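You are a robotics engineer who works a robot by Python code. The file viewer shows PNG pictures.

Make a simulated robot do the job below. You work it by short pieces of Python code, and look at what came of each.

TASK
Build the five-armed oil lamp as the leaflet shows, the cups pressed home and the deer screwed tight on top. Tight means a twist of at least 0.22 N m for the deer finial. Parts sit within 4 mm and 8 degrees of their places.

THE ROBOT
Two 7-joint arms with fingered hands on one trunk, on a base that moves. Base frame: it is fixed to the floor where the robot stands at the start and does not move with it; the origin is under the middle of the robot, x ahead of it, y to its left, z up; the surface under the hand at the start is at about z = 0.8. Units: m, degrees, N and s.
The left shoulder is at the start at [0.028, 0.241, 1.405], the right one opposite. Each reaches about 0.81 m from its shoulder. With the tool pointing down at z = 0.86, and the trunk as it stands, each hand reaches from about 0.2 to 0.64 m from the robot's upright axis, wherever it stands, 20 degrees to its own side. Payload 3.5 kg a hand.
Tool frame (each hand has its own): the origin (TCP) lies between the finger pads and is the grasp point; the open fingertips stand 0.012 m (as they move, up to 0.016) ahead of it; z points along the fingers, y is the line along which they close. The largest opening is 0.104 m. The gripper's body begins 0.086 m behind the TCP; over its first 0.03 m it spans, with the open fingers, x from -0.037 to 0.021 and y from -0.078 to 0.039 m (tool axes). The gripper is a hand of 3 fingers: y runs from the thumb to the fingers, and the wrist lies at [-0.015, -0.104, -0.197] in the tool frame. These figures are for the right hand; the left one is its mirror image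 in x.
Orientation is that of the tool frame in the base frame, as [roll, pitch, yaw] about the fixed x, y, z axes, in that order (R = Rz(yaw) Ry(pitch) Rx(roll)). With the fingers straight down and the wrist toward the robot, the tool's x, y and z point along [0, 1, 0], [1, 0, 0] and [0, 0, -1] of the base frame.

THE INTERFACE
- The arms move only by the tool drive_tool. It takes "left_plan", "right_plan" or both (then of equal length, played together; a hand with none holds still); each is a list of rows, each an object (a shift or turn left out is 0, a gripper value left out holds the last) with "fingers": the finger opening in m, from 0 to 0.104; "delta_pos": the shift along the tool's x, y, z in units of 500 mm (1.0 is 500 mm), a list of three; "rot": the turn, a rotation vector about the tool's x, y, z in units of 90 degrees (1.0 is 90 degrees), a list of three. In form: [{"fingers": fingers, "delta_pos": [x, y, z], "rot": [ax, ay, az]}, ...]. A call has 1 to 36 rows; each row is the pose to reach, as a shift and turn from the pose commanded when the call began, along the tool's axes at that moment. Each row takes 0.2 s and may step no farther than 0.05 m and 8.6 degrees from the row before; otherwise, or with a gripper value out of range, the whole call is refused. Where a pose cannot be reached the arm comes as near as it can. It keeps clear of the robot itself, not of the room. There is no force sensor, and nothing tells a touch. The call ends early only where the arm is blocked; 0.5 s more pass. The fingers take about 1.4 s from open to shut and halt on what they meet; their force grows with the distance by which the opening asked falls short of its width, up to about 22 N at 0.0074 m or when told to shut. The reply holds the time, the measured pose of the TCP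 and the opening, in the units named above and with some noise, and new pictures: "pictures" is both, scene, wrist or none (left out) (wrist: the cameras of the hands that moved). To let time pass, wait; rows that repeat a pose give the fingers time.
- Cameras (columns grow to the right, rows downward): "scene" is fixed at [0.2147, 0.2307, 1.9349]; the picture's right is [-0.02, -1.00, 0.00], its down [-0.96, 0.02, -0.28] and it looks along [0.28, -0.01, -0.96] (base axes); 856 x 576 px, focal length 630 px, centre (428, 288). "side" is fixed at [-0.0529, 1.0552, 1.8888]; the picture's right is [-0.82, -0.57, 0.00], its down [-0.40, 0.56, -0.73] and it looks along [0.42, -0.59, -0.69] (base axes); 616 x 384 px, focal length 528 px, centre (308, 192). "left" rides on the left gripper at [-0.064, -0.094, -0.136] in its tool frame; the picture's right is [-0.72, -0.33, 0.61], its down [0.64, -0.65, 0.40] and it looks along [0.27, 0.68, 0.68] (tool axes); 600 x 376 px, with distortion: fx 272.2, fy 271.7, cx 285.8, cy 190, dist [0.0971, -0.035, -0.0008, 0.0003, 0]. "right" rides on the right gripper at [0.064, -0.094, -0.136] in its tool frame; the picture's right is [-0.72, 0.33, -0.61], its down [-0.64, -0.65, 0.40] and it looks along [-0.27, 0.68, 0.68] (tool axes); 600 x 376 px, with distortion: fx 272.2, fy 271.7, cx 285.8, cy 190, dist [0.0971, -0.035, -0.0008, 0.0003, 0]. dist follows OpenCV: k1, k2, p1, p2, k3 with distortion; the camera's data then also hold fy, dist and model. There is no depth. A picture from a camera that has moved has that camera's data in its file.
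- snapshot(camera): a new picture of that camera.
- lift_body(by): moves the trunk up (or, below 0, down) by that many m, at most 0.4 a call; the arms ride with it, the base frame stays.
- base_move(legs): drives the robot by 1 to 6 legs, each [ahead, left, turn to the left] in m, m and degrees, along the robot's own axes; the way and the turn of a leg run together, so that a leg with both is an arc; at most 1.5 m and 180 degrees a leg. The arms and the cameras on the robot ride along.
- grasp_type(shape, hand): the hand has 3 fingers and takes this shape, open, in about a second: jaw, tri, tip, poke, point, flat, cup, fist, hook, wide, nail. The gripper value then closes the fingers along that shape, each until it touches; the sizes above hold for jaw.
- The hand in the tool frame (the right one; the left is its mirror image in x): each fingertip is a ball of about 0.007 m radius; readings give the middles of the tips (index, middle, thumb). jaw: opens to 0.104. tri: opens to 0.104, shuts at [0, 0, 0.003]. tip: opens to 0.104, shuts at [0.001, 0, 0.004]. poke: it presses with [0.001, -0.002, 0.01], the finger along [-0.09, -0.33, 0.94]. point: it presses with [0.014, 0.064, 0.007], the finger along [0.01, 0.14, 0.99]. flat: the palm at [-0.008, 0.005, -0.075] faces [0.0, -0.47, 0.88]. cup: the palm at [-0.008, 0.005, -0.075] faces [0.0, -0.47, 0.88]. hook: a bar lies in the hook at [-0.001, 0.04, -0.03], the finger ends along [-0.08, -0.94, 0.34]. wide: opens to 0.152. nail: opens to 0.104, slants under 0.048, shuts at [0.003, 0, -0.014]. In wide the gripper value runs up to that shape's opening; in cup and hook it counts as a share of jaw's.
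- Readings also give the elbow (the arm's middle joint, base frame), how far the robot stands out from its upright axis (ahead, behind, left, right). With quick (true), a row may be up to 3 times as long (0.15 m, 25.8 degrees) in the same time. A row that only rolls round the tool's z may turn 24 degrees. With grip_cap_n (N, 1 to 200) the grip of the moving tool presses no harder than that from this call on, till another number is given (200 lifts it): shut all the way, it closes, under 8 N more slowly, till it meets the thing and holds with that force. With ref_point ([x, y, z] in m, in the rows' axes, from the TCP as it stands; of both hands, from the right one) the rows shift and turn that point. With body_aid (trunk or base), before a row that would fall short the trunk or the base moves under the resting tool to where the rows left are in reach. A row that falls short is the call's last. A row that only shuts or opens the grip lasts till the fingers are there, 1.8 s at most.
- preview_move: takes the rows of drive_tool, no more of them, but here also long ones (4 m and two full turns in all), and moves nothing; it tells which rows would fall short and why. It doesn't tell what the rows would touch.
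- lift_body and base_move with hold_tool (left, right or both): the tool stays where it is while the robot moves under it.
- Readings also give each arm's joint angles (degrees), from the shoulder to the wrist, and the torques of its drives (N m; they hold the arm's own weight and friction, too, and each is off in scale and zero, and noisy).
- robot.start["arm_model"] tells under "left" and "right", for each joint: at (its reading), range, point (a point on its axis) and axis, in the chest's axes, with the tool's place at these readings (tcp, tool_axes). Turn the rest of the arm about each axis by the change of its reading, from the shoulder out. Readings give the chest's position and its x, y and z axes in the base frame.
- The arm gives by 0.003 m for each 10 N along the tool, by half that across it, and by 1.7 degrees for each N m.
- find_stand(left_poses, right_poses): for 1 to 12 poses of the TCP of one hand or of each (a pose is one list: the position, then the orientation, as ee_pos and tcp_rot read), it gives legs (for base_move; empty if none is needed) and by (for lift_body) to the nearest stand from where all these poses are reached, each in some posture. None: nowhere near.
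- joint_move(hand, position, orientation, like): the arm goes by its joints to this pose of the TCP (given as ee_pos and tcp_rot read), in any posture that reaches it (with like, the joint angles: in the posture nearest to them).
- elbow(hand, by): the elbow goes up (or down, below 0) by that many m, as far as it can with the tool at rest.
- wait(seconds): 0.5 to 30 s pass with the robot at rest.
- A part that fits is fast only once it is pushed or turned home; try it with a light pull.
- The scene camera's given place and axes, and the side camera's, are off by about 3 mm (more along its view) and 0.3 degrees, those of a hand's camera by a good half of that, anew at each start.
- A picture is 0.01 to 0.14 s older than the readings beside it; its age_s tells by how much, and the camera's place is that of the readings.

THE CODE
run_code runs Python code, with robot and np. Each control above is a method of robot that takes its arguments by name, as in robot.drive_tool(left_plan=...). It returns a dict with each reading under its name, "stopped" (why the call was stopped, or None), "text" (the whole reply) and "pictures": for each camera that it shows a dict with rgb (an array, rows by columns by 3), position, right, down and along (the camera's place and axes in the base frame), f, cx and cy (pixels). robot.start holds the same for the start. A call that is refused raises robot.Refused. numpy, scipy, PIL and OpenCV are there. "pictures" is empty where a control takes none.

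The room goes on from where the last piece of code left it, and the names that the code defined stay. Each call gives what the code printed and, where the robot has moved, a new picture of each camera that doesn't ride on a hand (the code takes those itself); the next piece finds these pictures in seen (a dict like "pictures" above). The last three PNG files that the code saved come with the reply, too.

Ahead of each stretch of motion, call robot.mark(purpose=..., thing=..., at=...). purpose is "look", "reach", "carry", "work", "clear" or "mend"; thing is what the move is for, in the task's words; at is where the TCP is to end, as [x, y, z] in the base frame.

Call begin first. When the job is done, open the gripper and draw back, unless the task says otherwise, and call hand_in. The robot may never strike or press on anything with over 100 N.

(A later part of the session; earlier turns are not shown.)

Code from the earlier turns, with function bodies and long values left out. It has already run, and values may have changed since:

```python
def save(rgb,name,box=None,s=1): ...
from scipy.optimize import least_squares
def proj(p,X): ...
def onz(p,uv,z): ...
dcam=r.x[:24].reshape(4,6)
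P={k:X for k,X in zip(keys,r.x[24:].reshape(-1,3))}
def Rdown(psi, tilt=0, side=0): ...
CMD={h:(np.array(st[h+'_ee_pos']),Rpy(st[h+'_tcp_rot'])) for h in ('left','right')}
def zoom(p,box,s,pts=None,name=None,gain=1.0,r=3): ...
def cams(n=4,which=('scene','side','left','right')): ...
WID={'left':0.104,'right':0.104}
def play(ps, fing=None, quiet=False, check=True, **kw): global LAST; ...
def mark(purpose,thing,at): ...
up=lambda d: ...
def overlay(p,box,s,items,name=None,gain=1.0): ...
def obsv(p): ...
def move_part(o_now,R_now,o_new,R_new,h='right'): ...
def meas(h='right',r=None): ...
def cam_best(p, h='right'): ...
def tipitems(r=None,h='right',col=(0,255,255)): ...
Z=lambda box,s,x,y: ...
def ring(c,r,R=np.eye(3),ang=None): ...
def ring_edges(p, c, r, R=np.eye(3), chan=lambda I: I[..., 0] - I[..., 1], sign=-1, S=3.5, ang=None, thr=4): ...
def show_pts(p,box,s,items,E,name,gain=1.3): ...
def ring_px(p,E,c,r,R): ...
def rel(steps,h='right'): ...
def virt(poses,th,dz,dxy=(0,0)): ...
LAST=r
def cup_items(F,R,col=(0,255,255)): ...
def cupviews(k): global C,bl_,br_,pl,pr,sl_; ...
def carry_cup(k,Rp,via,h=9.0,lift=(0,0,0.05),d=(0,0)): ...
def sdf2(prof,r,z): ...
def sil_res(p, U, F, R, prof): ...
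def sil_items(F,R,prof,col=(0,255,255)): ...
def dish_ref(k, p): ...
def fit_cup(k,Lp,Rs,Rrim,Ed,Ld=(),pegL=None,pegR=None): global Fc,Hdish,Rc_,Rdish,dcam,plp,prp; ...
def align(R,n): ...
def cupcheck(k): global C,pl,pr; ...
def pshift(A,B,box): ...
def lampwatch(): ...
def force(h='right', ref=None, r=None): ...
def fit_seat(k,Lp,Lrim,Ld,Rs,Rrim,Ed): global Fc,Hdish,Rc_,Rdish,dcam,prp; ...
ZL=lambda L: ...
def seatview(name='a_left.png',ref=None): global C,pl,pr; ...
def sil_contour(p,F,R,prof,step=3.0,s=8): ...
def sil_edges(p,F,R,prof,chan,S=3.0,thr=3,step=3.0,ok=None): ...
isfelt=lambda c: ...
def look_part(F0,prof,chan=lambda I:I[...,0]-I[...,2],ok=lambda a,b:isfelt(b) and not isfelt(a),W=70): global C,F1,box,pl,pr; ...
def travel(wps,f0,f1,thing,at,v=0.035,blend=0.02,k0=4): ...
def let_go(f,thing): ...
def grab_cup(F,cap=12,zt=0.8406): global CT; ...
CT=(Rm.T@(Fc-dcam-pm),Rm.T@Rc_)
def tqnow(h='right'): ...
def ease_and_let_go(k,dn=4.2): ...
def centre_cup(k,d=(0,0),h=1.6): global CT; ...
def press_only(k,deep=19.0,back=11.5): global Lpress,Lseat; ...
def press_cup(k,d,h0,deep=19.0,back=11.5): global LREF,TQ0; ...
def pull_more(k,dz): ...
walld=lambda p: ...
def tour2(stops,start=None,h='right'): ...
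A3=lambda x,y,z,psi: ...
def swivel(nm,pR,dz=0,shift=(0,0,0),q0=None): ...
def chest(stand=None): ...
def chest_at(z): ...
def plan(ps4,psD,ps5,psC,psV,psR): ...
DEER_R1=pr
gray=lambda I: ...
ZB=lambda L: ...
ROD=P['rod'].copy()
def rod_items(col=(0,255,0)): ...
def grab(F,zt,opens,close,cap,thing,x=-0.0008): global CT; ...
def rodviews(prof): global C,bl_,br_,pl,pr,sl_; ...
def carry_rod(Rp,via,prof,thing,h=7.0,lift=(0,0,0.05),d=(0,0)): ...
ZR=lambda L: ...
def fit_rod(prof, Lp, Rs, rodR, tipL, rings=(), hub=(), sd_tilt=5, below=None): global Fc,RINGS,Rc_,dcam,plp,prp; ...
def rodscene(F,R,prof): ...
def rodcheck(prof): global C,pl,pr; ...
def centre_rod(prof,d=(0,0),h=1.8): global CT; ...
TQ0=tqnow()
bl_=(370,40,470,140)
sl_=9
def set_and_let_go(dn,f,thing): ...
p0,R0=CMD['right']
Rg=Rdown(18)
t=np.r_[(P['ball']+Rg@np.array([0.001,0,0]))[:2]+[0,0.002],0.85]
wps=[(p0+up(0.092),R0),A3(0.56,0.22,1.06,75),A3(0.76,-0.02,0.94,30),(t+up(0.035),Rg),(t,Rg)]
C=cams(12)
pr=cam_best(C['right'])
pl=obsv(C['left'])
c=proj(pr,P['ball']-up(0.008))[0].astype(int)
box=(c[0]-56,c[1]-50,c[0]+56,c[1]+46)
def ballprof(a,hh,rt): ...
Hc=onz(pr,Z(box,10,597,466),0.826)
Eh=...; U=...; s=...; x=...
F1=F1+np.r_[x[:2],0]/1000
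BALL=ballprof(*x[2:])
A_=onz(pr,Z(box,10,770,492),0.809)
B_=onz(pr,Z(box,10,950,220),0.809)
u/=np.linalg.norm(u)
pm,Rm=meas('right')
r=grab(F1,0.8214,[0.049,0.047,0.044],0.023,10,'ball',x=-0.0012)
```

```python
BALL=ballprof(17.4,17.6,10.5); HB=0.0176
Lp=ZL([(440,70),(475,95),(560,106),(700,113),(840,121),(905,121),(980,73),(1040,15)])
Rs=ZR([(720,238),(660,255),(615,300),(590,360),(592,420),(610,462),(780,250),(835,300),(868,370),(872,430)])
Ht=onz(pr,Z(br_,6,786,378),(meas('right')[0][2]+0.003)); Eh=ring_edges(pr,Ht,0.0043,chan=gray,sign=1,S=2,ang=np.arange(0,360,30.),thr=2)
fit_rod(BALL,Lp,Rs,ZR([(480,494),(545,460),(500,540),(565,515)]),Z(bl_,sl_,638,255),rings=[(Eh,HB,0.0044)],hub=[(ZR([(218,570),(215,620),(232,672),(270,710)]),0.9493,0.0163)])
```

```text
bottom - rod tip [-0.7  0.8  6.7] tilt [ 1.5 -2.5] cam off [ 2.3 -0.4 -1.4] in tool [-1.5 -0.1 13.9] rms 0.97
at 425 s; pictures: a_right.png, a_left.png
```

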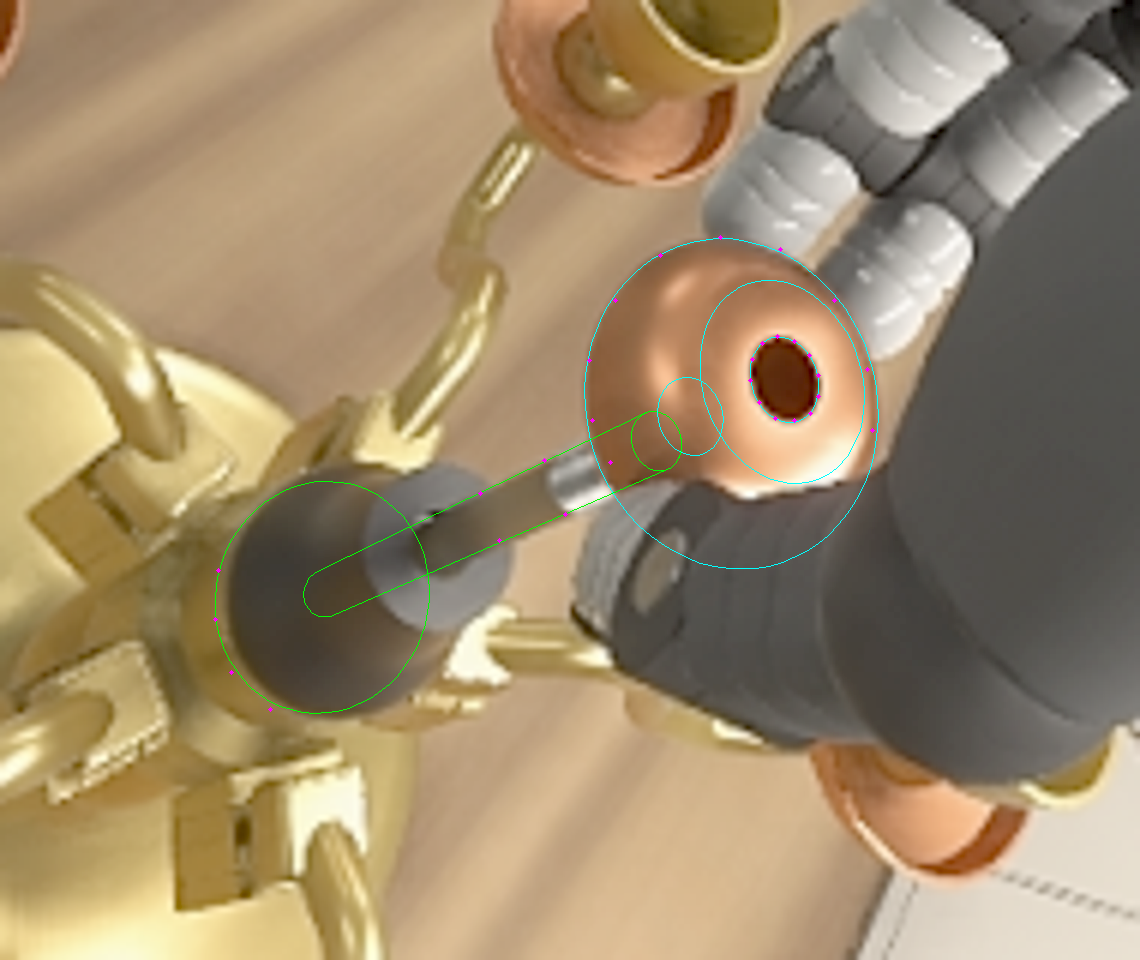

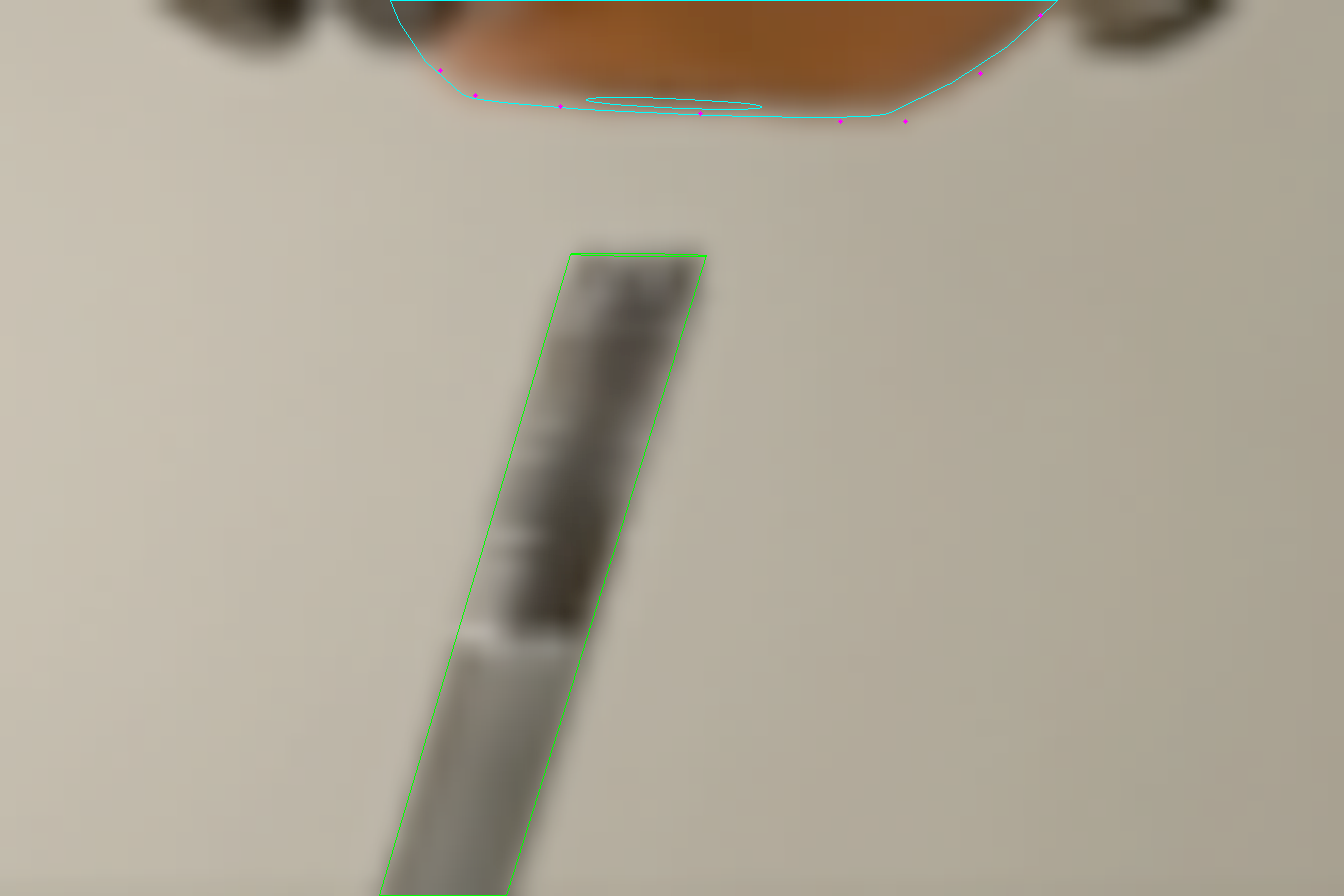

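```python
def thread_on(prof,d=(0,0),h0=2.0,h1=-4.0,frac=1.0):
    global CT,TQ0
    pm,Rm=meas('right'); CT=(Rm.T@(Fc-dcam-pm),Rm.T@Rc_); TQ0=tqnow(); n_=Rc_[:,2]*(1-frac)+np.array([0,0,frac]); n_/=np.linalg.norm(n_)
    pe,Re=move_part(Fc,Rc_,ROD+np.array([d[0],d[1],0])/1000,align(Rc_,n_))
    play({'right':[(pe+up((h0+1.5)/1000),Re),(pe+up(h0/1000),Re),(pe+up((h0+h1)/2000),Re),(pe+up(h1/1000),Re)]},check=False); print('force',force(ref=TQ0)[0]); rodcheck(prof)
thread_on(BALL,(0.1,0.2),frac=0.8)
```

```text
right t 426.2 pos [0.4104 0.3268 1.0498] err mm [ 1.8 -0.5  3. ] rot err [0.32 0.22 0.1 ] w 0.0296 elbow [0.5217, -0.0241, 1.1764] q [92.2, 60.4, -68.8, 126.8, 97.1, -69.5, -0.5] tq [8.63, 1.41, 4.62, 0.38, 0.26, 0.21, 0.19] chest z 1.187 
force [ 0.1 -1.8 -0.6]
by readings bottom - tip [ 0.4 -1.  -3. ] px/mm right [[4.7, 7.0], [5.6, -4.9], [4.4, -1.8]] left [[-5.7, -0.4], [-19.3, -0.2], [6.8, -22.1]]
at 426 s; pictures: scene, side, a_right.png, a_left.png
```

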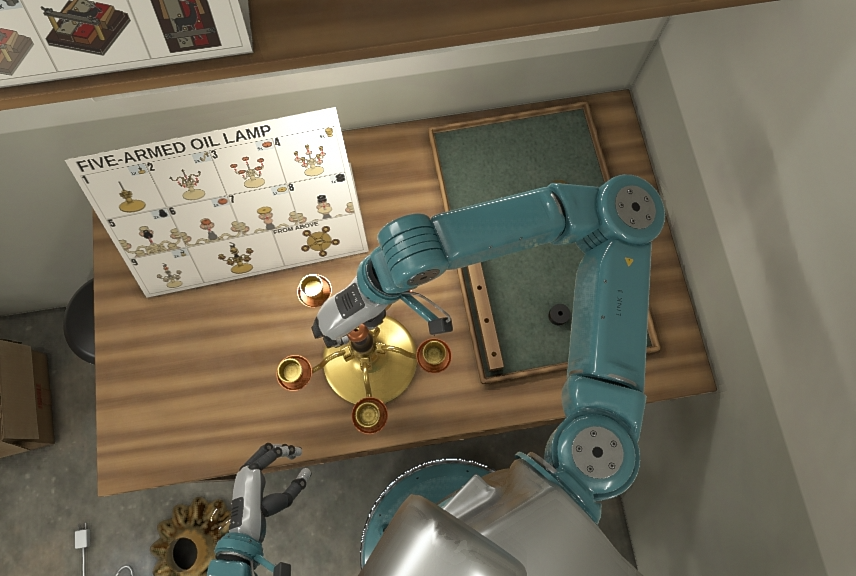

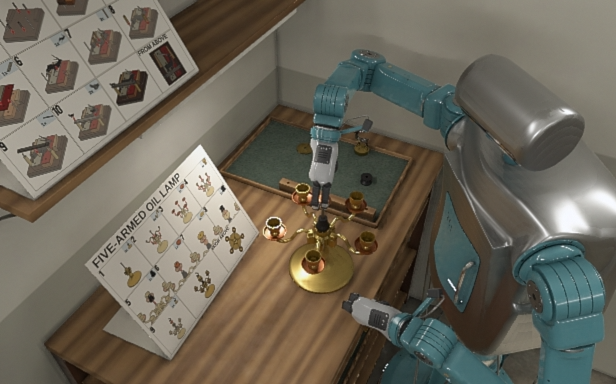

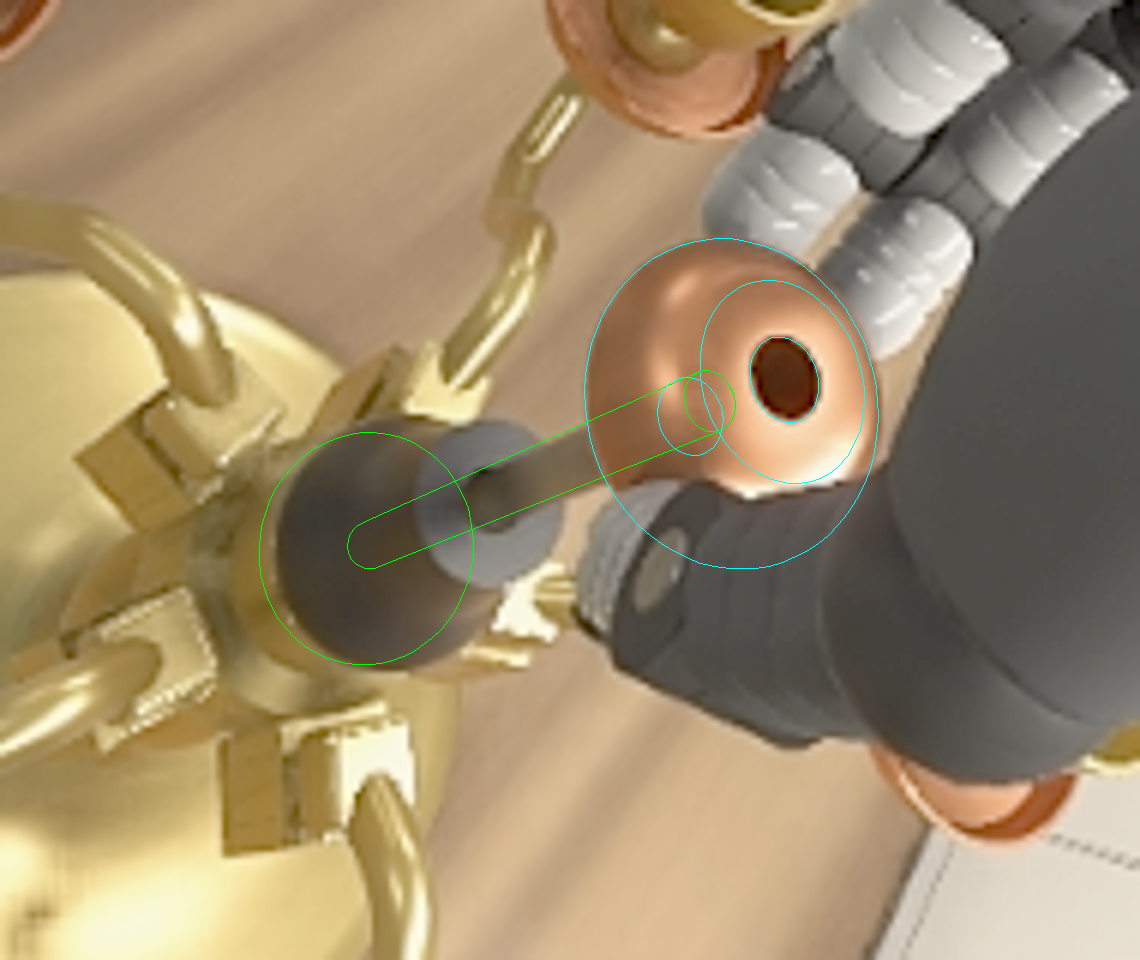

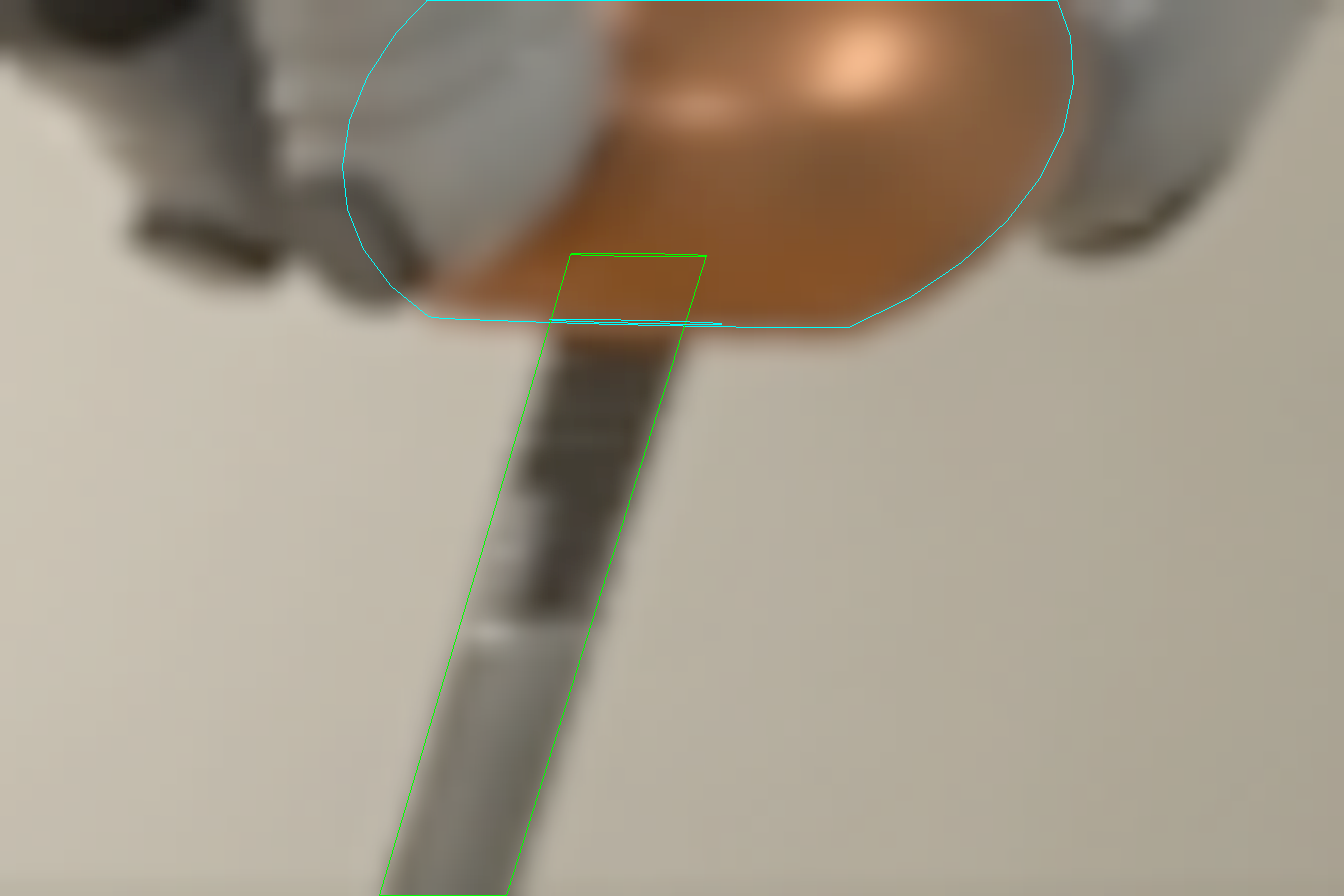

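```python
mark('carry','ball',CMD['right'][0]-up(0.049))
play({'right':rel([(0,1.0,-5),(0,1.1,-15),(0.1,1.1,-28),(0.1,1.1,-39),(0.1,1.1,-45),(0.1,1.1,-48)])},check=False); print(force(ref=TQ0)[0])
bl_=(380,20,470,110); sl_=10; rodcheck(BALL); lampwatch()
c=proj(DEER_R1,P['disc'])[0].astype(int); box=(c[0]-40,c[1]-40,c[0]+40,c[1]+40); print(np.array(box)); overlay(DEER_R1,box,12,[((0,255,255),[ring(P['disc'],0.0275)],1)],'a_right.png',gain=1.4)
```

```text
right t 427.7 pos [0.4089 0.3273 1.0013] err mm [ 0.2 -1.2  2.4] rot err [0.24 0.22 0.03] w 0.0285 elbow [0.5192, -0.0302, 1.1576] q [85.8, 61.0, -71.9, 128.0, 90.1, -64.4, -1.3] tq [8.45, 1.56, 4.57, 0.93, 0.16, 0.52, 0.18] chest z 1.1871 
[-0.5 -0.2 -1.1]
by readings bottom - tip [ -1.   -0.6 -51.6] px/mm right [[5.6, 8.5], [5.5, -5.5], [6.5, -2.5]] left [[-3.5, -0.3], [-12.1, -0.1], [4.2, -13.8]]
lamp px {'leaflet': [-0.05, 0.11], 'hub': [-0.22, -0.2], 'baseR': [-0.05, -0.0], 'baseL': [0.01, -0.09], 'cupE': [0.01, 0.01]}
[247 161 327 241]
at 428 s; pictures: scene, side, a_left.png, a_right.png
```

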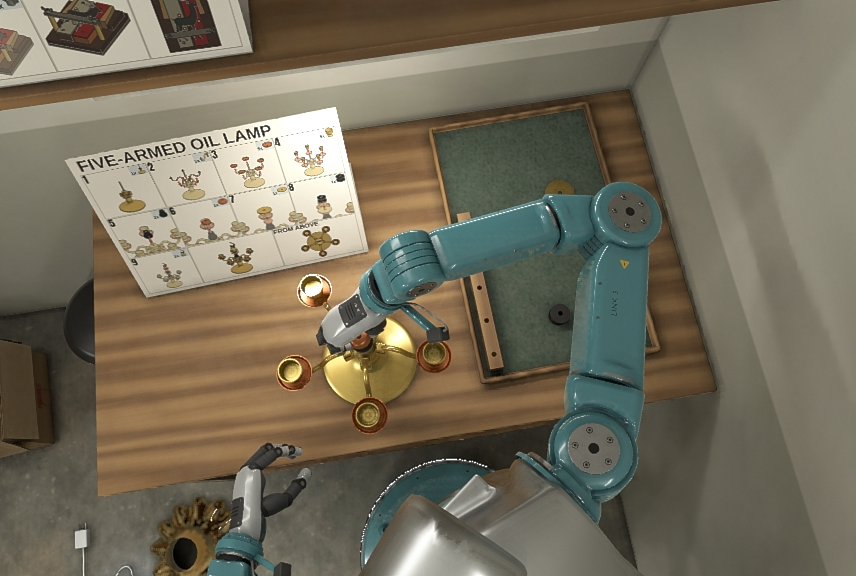

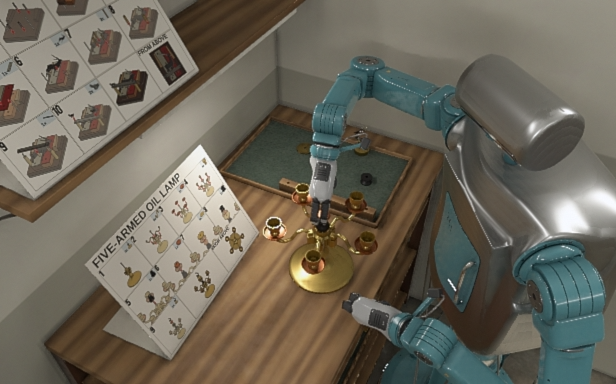

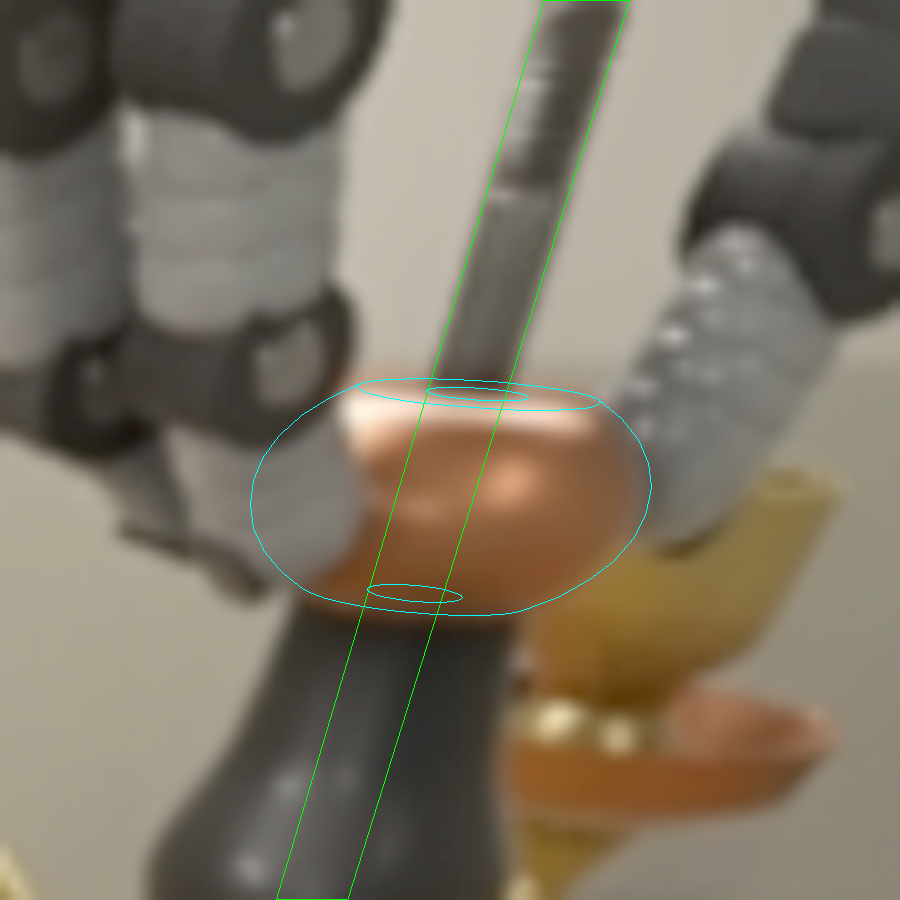

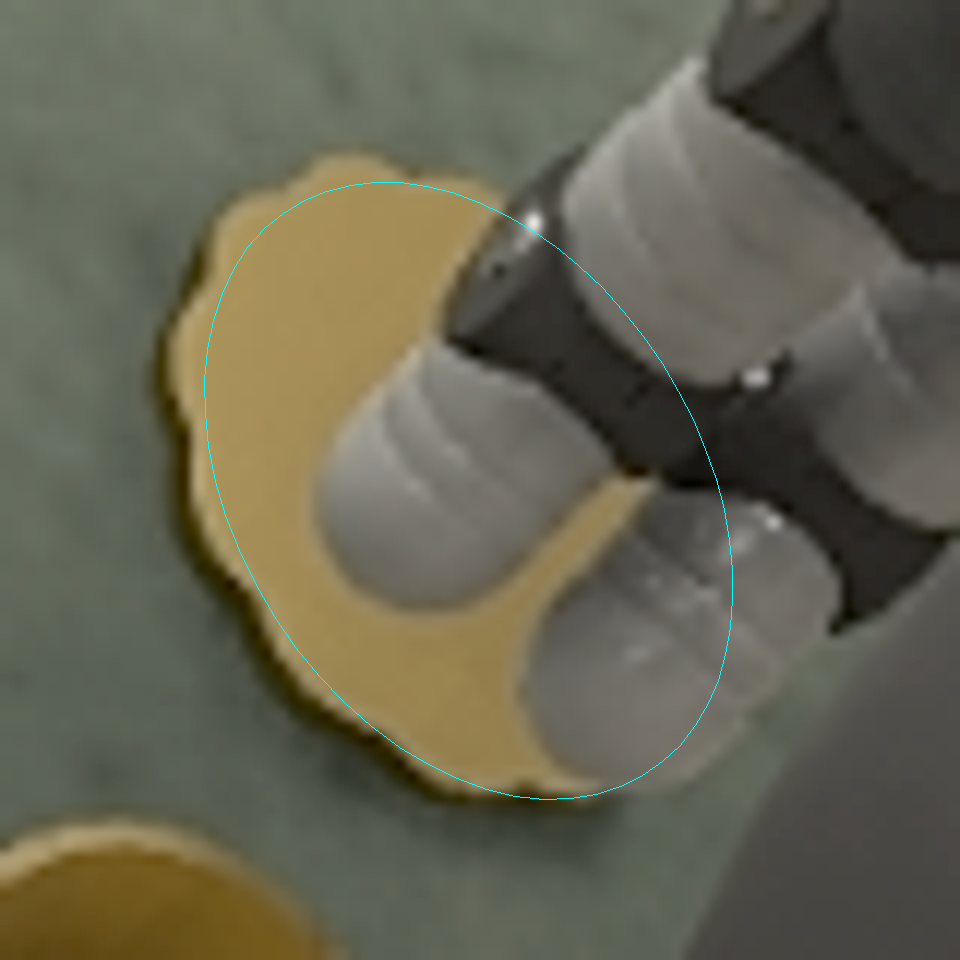

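```python
import inspect
set_and_let_go(0.8,0.05,'ball')
print(CMD['right'][0], WID, LAST['right_joint angles'])
```

```text
[0.4087 0.3284 0.9981] {'left': np.float64(0.020000000000000004), 'right': 0.05} [85.6, 61.1, -72.0, 128.1, 89.9, -64.2, -1.3]
at 430 s; pictures: scene, side
```

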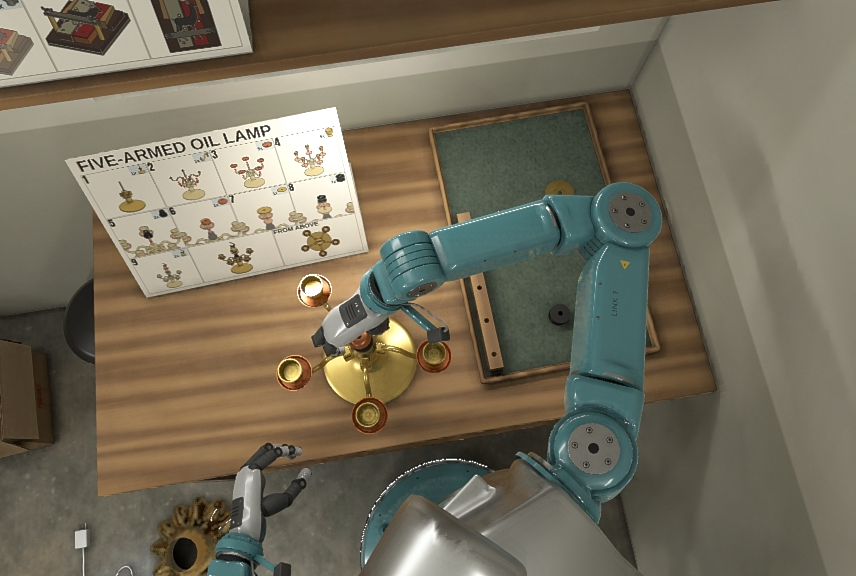

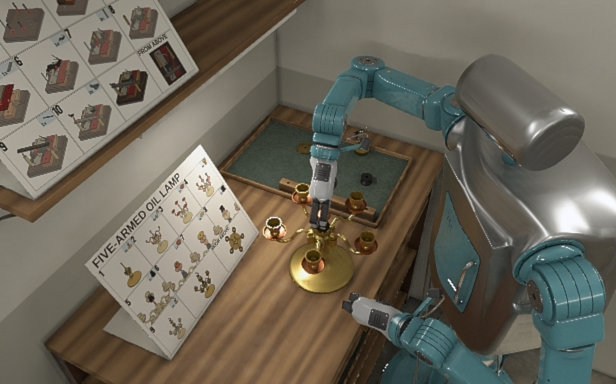

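```python
C=cams(4)
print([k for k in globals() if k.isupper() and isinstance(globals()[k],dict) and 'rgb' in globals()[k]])
for psi in (40,70,90,110,130,150,170):
    print(psi)
    tour2([('hover',[A3(0.409,0.328,1.075,110),A3(0.56,0.16,1.03,(110+psi)/2),A3(0.726,-0.042,0.90,psi),A3(0.726,-0.042,0.82,psi)]),
       ('rod',[A3(0.726,-0.042,0.88,psi),A3(0.58,0.18,1.07,(110+psi)/2),A3(0.414,0.3275,1.07,110),A3(0.414,0.3275,1.012,110)])])
zoom(C['scene'],(60,100,380,300),5,name='a_leaf.png'); zoom(C['right'],(150,180,340,376),5,name='a_right.png',gain=1.5); zoom(C['left'],(300,0,600,200),4,name='a_left.png',gain=1.5)
```

```text
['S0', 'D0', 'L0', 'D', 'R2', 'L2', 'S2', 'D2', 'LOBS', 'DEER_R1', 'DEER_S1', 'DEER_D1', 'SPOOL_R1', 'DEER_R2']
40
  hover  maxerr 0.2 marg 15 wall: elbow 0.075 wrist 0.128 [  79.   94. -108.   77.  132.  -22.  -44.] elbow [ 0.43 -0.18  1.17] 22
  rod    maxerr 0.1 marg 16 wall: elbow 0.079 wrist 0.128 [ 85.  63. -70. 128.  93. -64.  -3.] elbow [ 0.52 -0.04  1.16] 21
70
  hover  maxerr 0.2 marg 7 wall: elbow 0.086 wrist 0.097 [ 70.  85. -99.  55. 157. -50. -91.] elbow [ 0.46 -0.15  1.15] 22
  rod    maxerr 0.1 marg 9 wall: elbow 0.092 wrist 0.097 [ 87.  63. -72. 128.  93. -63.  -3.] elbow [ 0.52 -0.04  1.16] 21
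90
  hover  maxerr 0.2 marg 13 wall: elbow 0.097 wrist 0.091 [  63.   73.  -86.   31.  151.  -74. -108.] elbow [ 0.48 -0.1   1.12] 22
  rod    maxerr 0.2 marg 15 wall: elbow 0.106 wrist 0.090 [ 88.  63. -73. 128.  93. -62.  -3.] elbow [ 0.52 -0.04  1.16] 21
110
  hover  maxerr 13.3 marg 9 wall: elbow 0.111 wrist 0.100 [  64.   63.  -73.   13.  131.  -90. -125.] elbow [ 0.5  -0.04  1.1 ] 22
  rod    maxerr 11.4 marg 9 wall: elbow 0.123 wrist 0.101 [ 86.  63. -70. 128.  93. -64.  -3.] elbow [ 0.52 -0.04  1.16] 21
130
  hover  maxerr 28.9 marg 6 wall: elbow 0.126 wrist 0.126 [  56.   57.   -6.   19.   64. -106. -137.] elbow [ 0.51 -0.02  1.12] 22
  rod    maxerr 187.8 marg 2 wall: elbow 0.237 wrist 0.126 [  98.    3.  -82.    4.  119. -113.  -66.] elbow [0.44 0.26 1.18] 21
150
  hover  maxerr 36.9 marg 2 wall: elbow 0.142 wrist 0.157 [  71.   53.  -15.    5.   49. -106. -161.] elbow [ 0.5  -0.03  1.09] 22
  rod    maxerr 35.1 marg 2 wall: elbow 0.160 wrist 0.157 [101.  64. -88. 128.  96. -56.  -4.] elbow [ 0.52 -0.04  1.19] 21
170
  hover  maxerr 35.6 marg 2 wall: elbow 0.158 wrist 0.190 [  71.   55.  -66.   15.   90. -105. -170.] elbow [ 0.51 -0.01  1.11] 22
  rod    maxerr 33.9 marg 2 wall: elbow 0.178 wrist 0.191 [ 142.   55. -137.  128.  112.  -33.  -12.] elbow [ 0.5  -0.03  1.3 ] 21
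at 430 s; pictures: a_leaf.png, a_right.png, a_left.png
```

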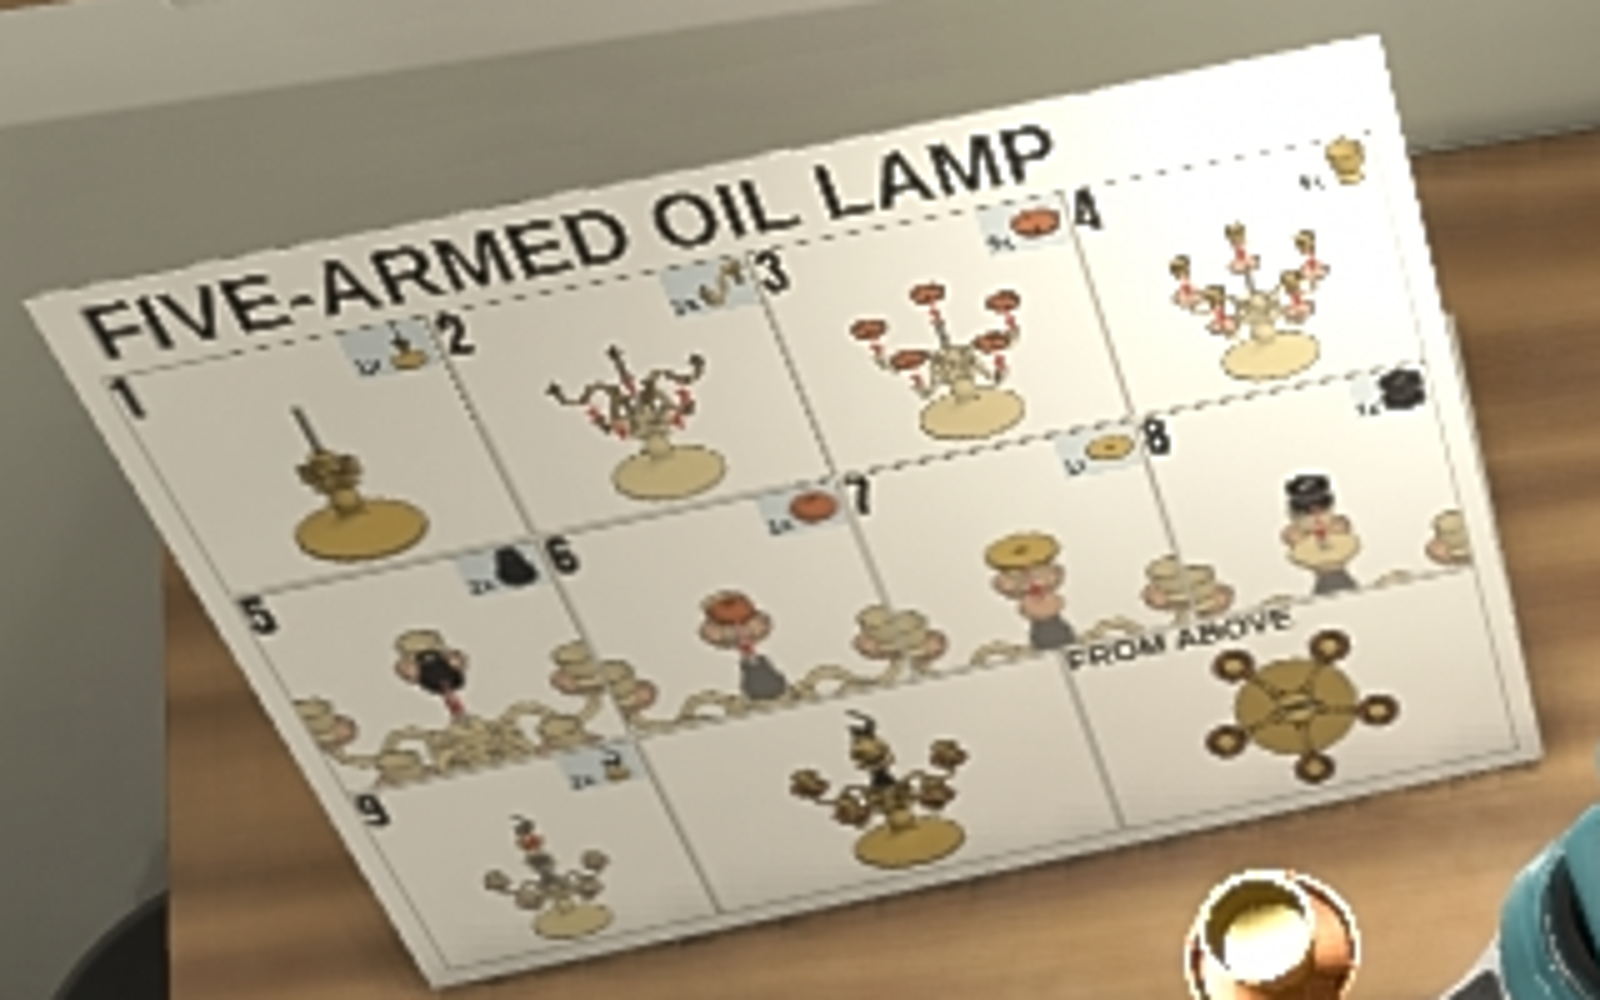

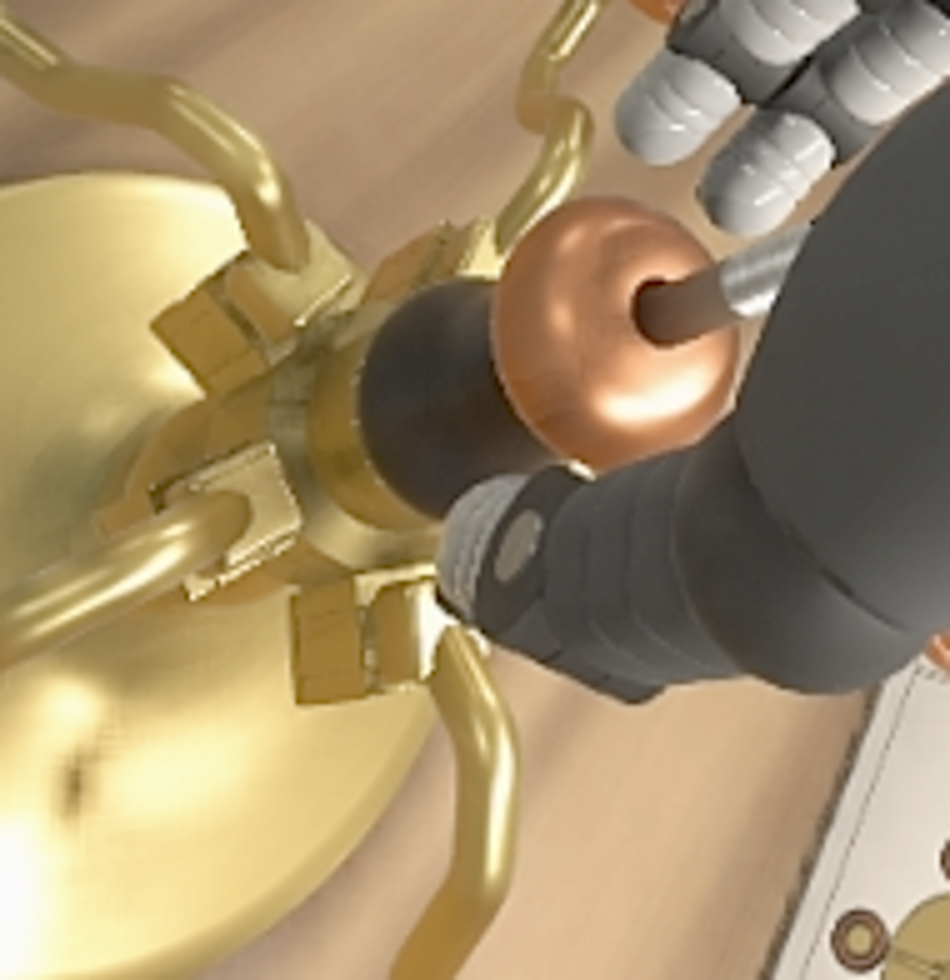

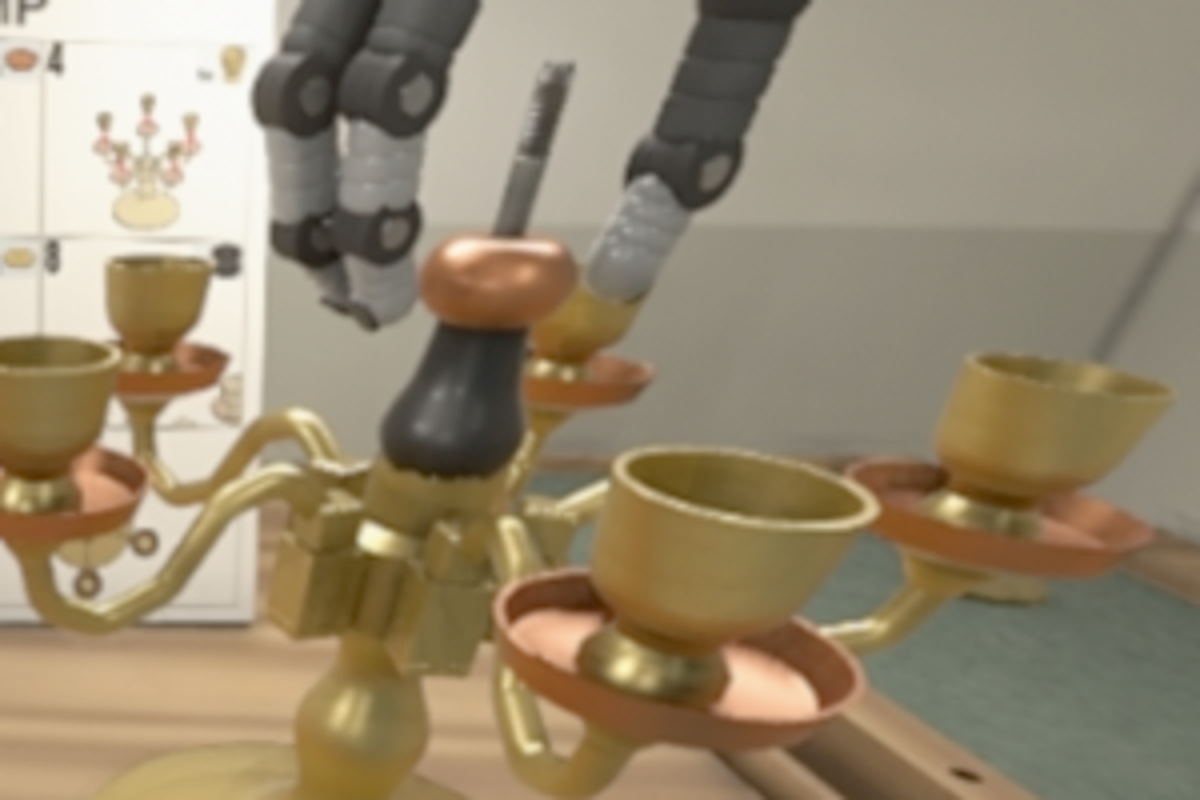

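```python
DISC0=np.array([0.726,-0.042,0.812])
ims=[]
for k in ['S0','D0','L0','D','R2','L2','S2','D2','LOBS','DEER_R1','DEER_S1','DEER_D1','SPOOL_R1','DEER_R2']:
    p=globals()[k]
    try:
        u=proj(p,DISC0)[0]; d=np.linalg.norm(np.array(p['position'])-DISC0); print(k,u.round(0),p['rgb'].shape,round(d,3),np.round(p['position'],3))
    except Exception as e: print(k,e)
for k in ['DEER_R1','SPOOL_R1','DEER_R2']:
    p=globals()[k]; u=proj(p,DISC0)[0].astype(int)
    if 0<u[0]<600 and 0<u[1]<376:
        ims.append(zoom(p,(u[0]-45,u[1]-40,u[0]+45,u[1]+40),7,gain=1.5))
save(np.hstack(ims),'a_disc.png')
```

```text
S0 [564. 194.] (576, 856, 3) 1.264 [0.215 0.231 1.935]
D0 [306. 148.] (384, 616, 3) 1.723 [-0.053  1.055  1.889]
L0 [453.  75.] (376, 600, 3) 0.62 [0.346 0.169 1.253]
D [306. 148.] (384, 616, 3) 1.725 [-0.054  1.055  1.89 ]
R2 [372. 282.] (376, 600, 3) 0.376 [0.494 0.163 1.024]
L2 [545. 145.] (376, 600, 3) 0.81 [0.103 0.422 1.042]
S2 [560. 194.] (576, 856, 3) 1.263 [0.215 0.231 1.934]
D2 [306. 148.] (384, 616, 3) 1.725 [-0.054  1.055  1.89 ]
LOBS [544. 144.] (376, 600, 3) 0.811 [0.102 0.421 1.043]
DEER_R1 [287. 201.] (376, 600, 3) 0.27 [ 0.556 -0.137  0.999]
DEER_S1 [560. 193.] (576, 856, 3) 1.263 [0.215 0.23  1.935]
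DEER_D1 [306. 148.] (384, 616, 3) 1.724 [-0.053  1.057  1.889]
SPOOL_R1 [  533931. -1796175.] (376, 600, 3) 0.306 [ 0.498 -0.117  1.001]
DEER_R2 [275. 215.] (376, 600, 3) 0.232 [ 0.629 -0.135  1.001]
at 430 s; pictures: a_disc.png
```

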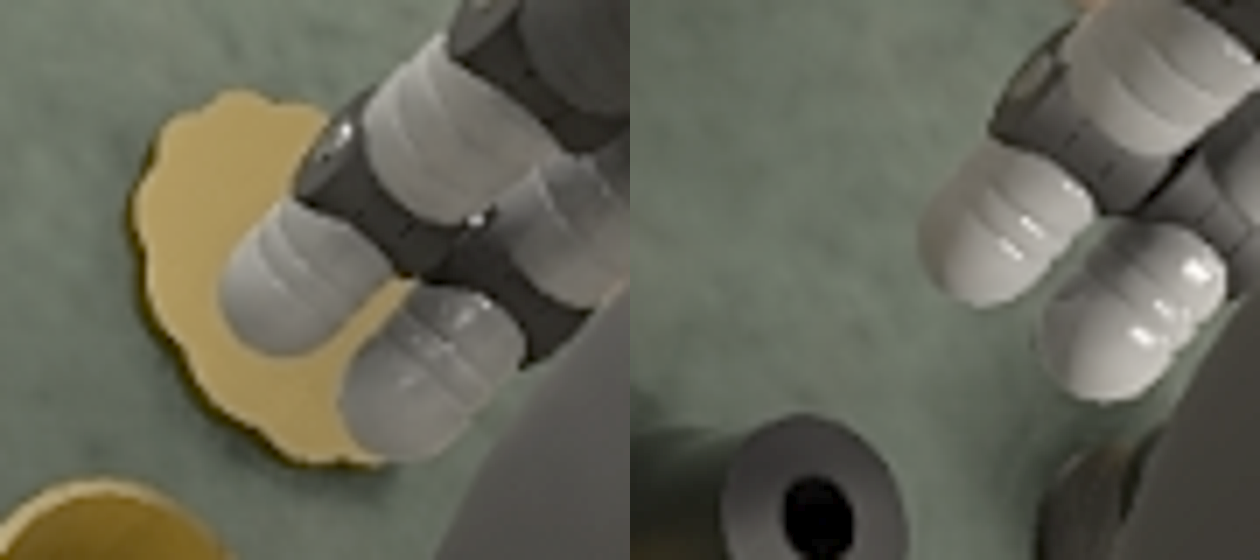

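```python
p0,R0=CMD['right']
wps=[(p0+up(0.075),R0),A3(0.55,0.18,1.04,85),A3(0.726,-0.042,0.90,55),A3(0.726,-0.042,0.848,55)]
tour2([('hover',wps)])
r=travel(wps,0.05,0.070,'brass scalloped disc',(0.726,-0.042,0.82),blend=0.022)
print(r['right_fingertips'])
C=cams(10); pr=cam_best(C['right']); pl=obsv(C['left'])
u=proj(pr,DISC0)[0].astype(int); box=(u[0]-75,u[1]-65,u[0]+75,u[1]+65); print(box)
overlay(pr,box,8,[((0,255,255),[ring(DISC0,0.028)],1)]+tipitems(),'a_right.png',gain=1.4)
zoom(C['left'],(300,0,600,200),4,name='a_left.png',gain=1.5)
```

```text
hover  maxerr 0.2 marg 16 wall: elbow 0.081 wrist 0.110 [  79.   94. -102.   70.  142.  -37.  -66.] elbow [ 0.43 -0.18  1.18] 21
right t 434.2 pos [ 0.7247 -0.0443  0.8488] err mm [-1.3 -2.3  0.8] rot err [-0.04  0.2  -0.07] w 0.0689 elbow [0.4362, -0.1761, 1.1769] q [75.2, 94.1, -99.0, 70.2, 142.7, -37.5, -66.2] tq [4.04, 5.57, 4.73, -0.89, 0.39, 0.1, 0.16] chest z 1.1864 
20 rows
[[0.0066, 0.0422, 0.0041], [-0.0114, 0.0421, 0.003], [0.0003, -0.043, 0.0031]]
(np.int64(172), np.int64(188), np.int64(322), np.int64(318))
at 434 s; pictures: scene, side, a_right.png, a_left.png
```

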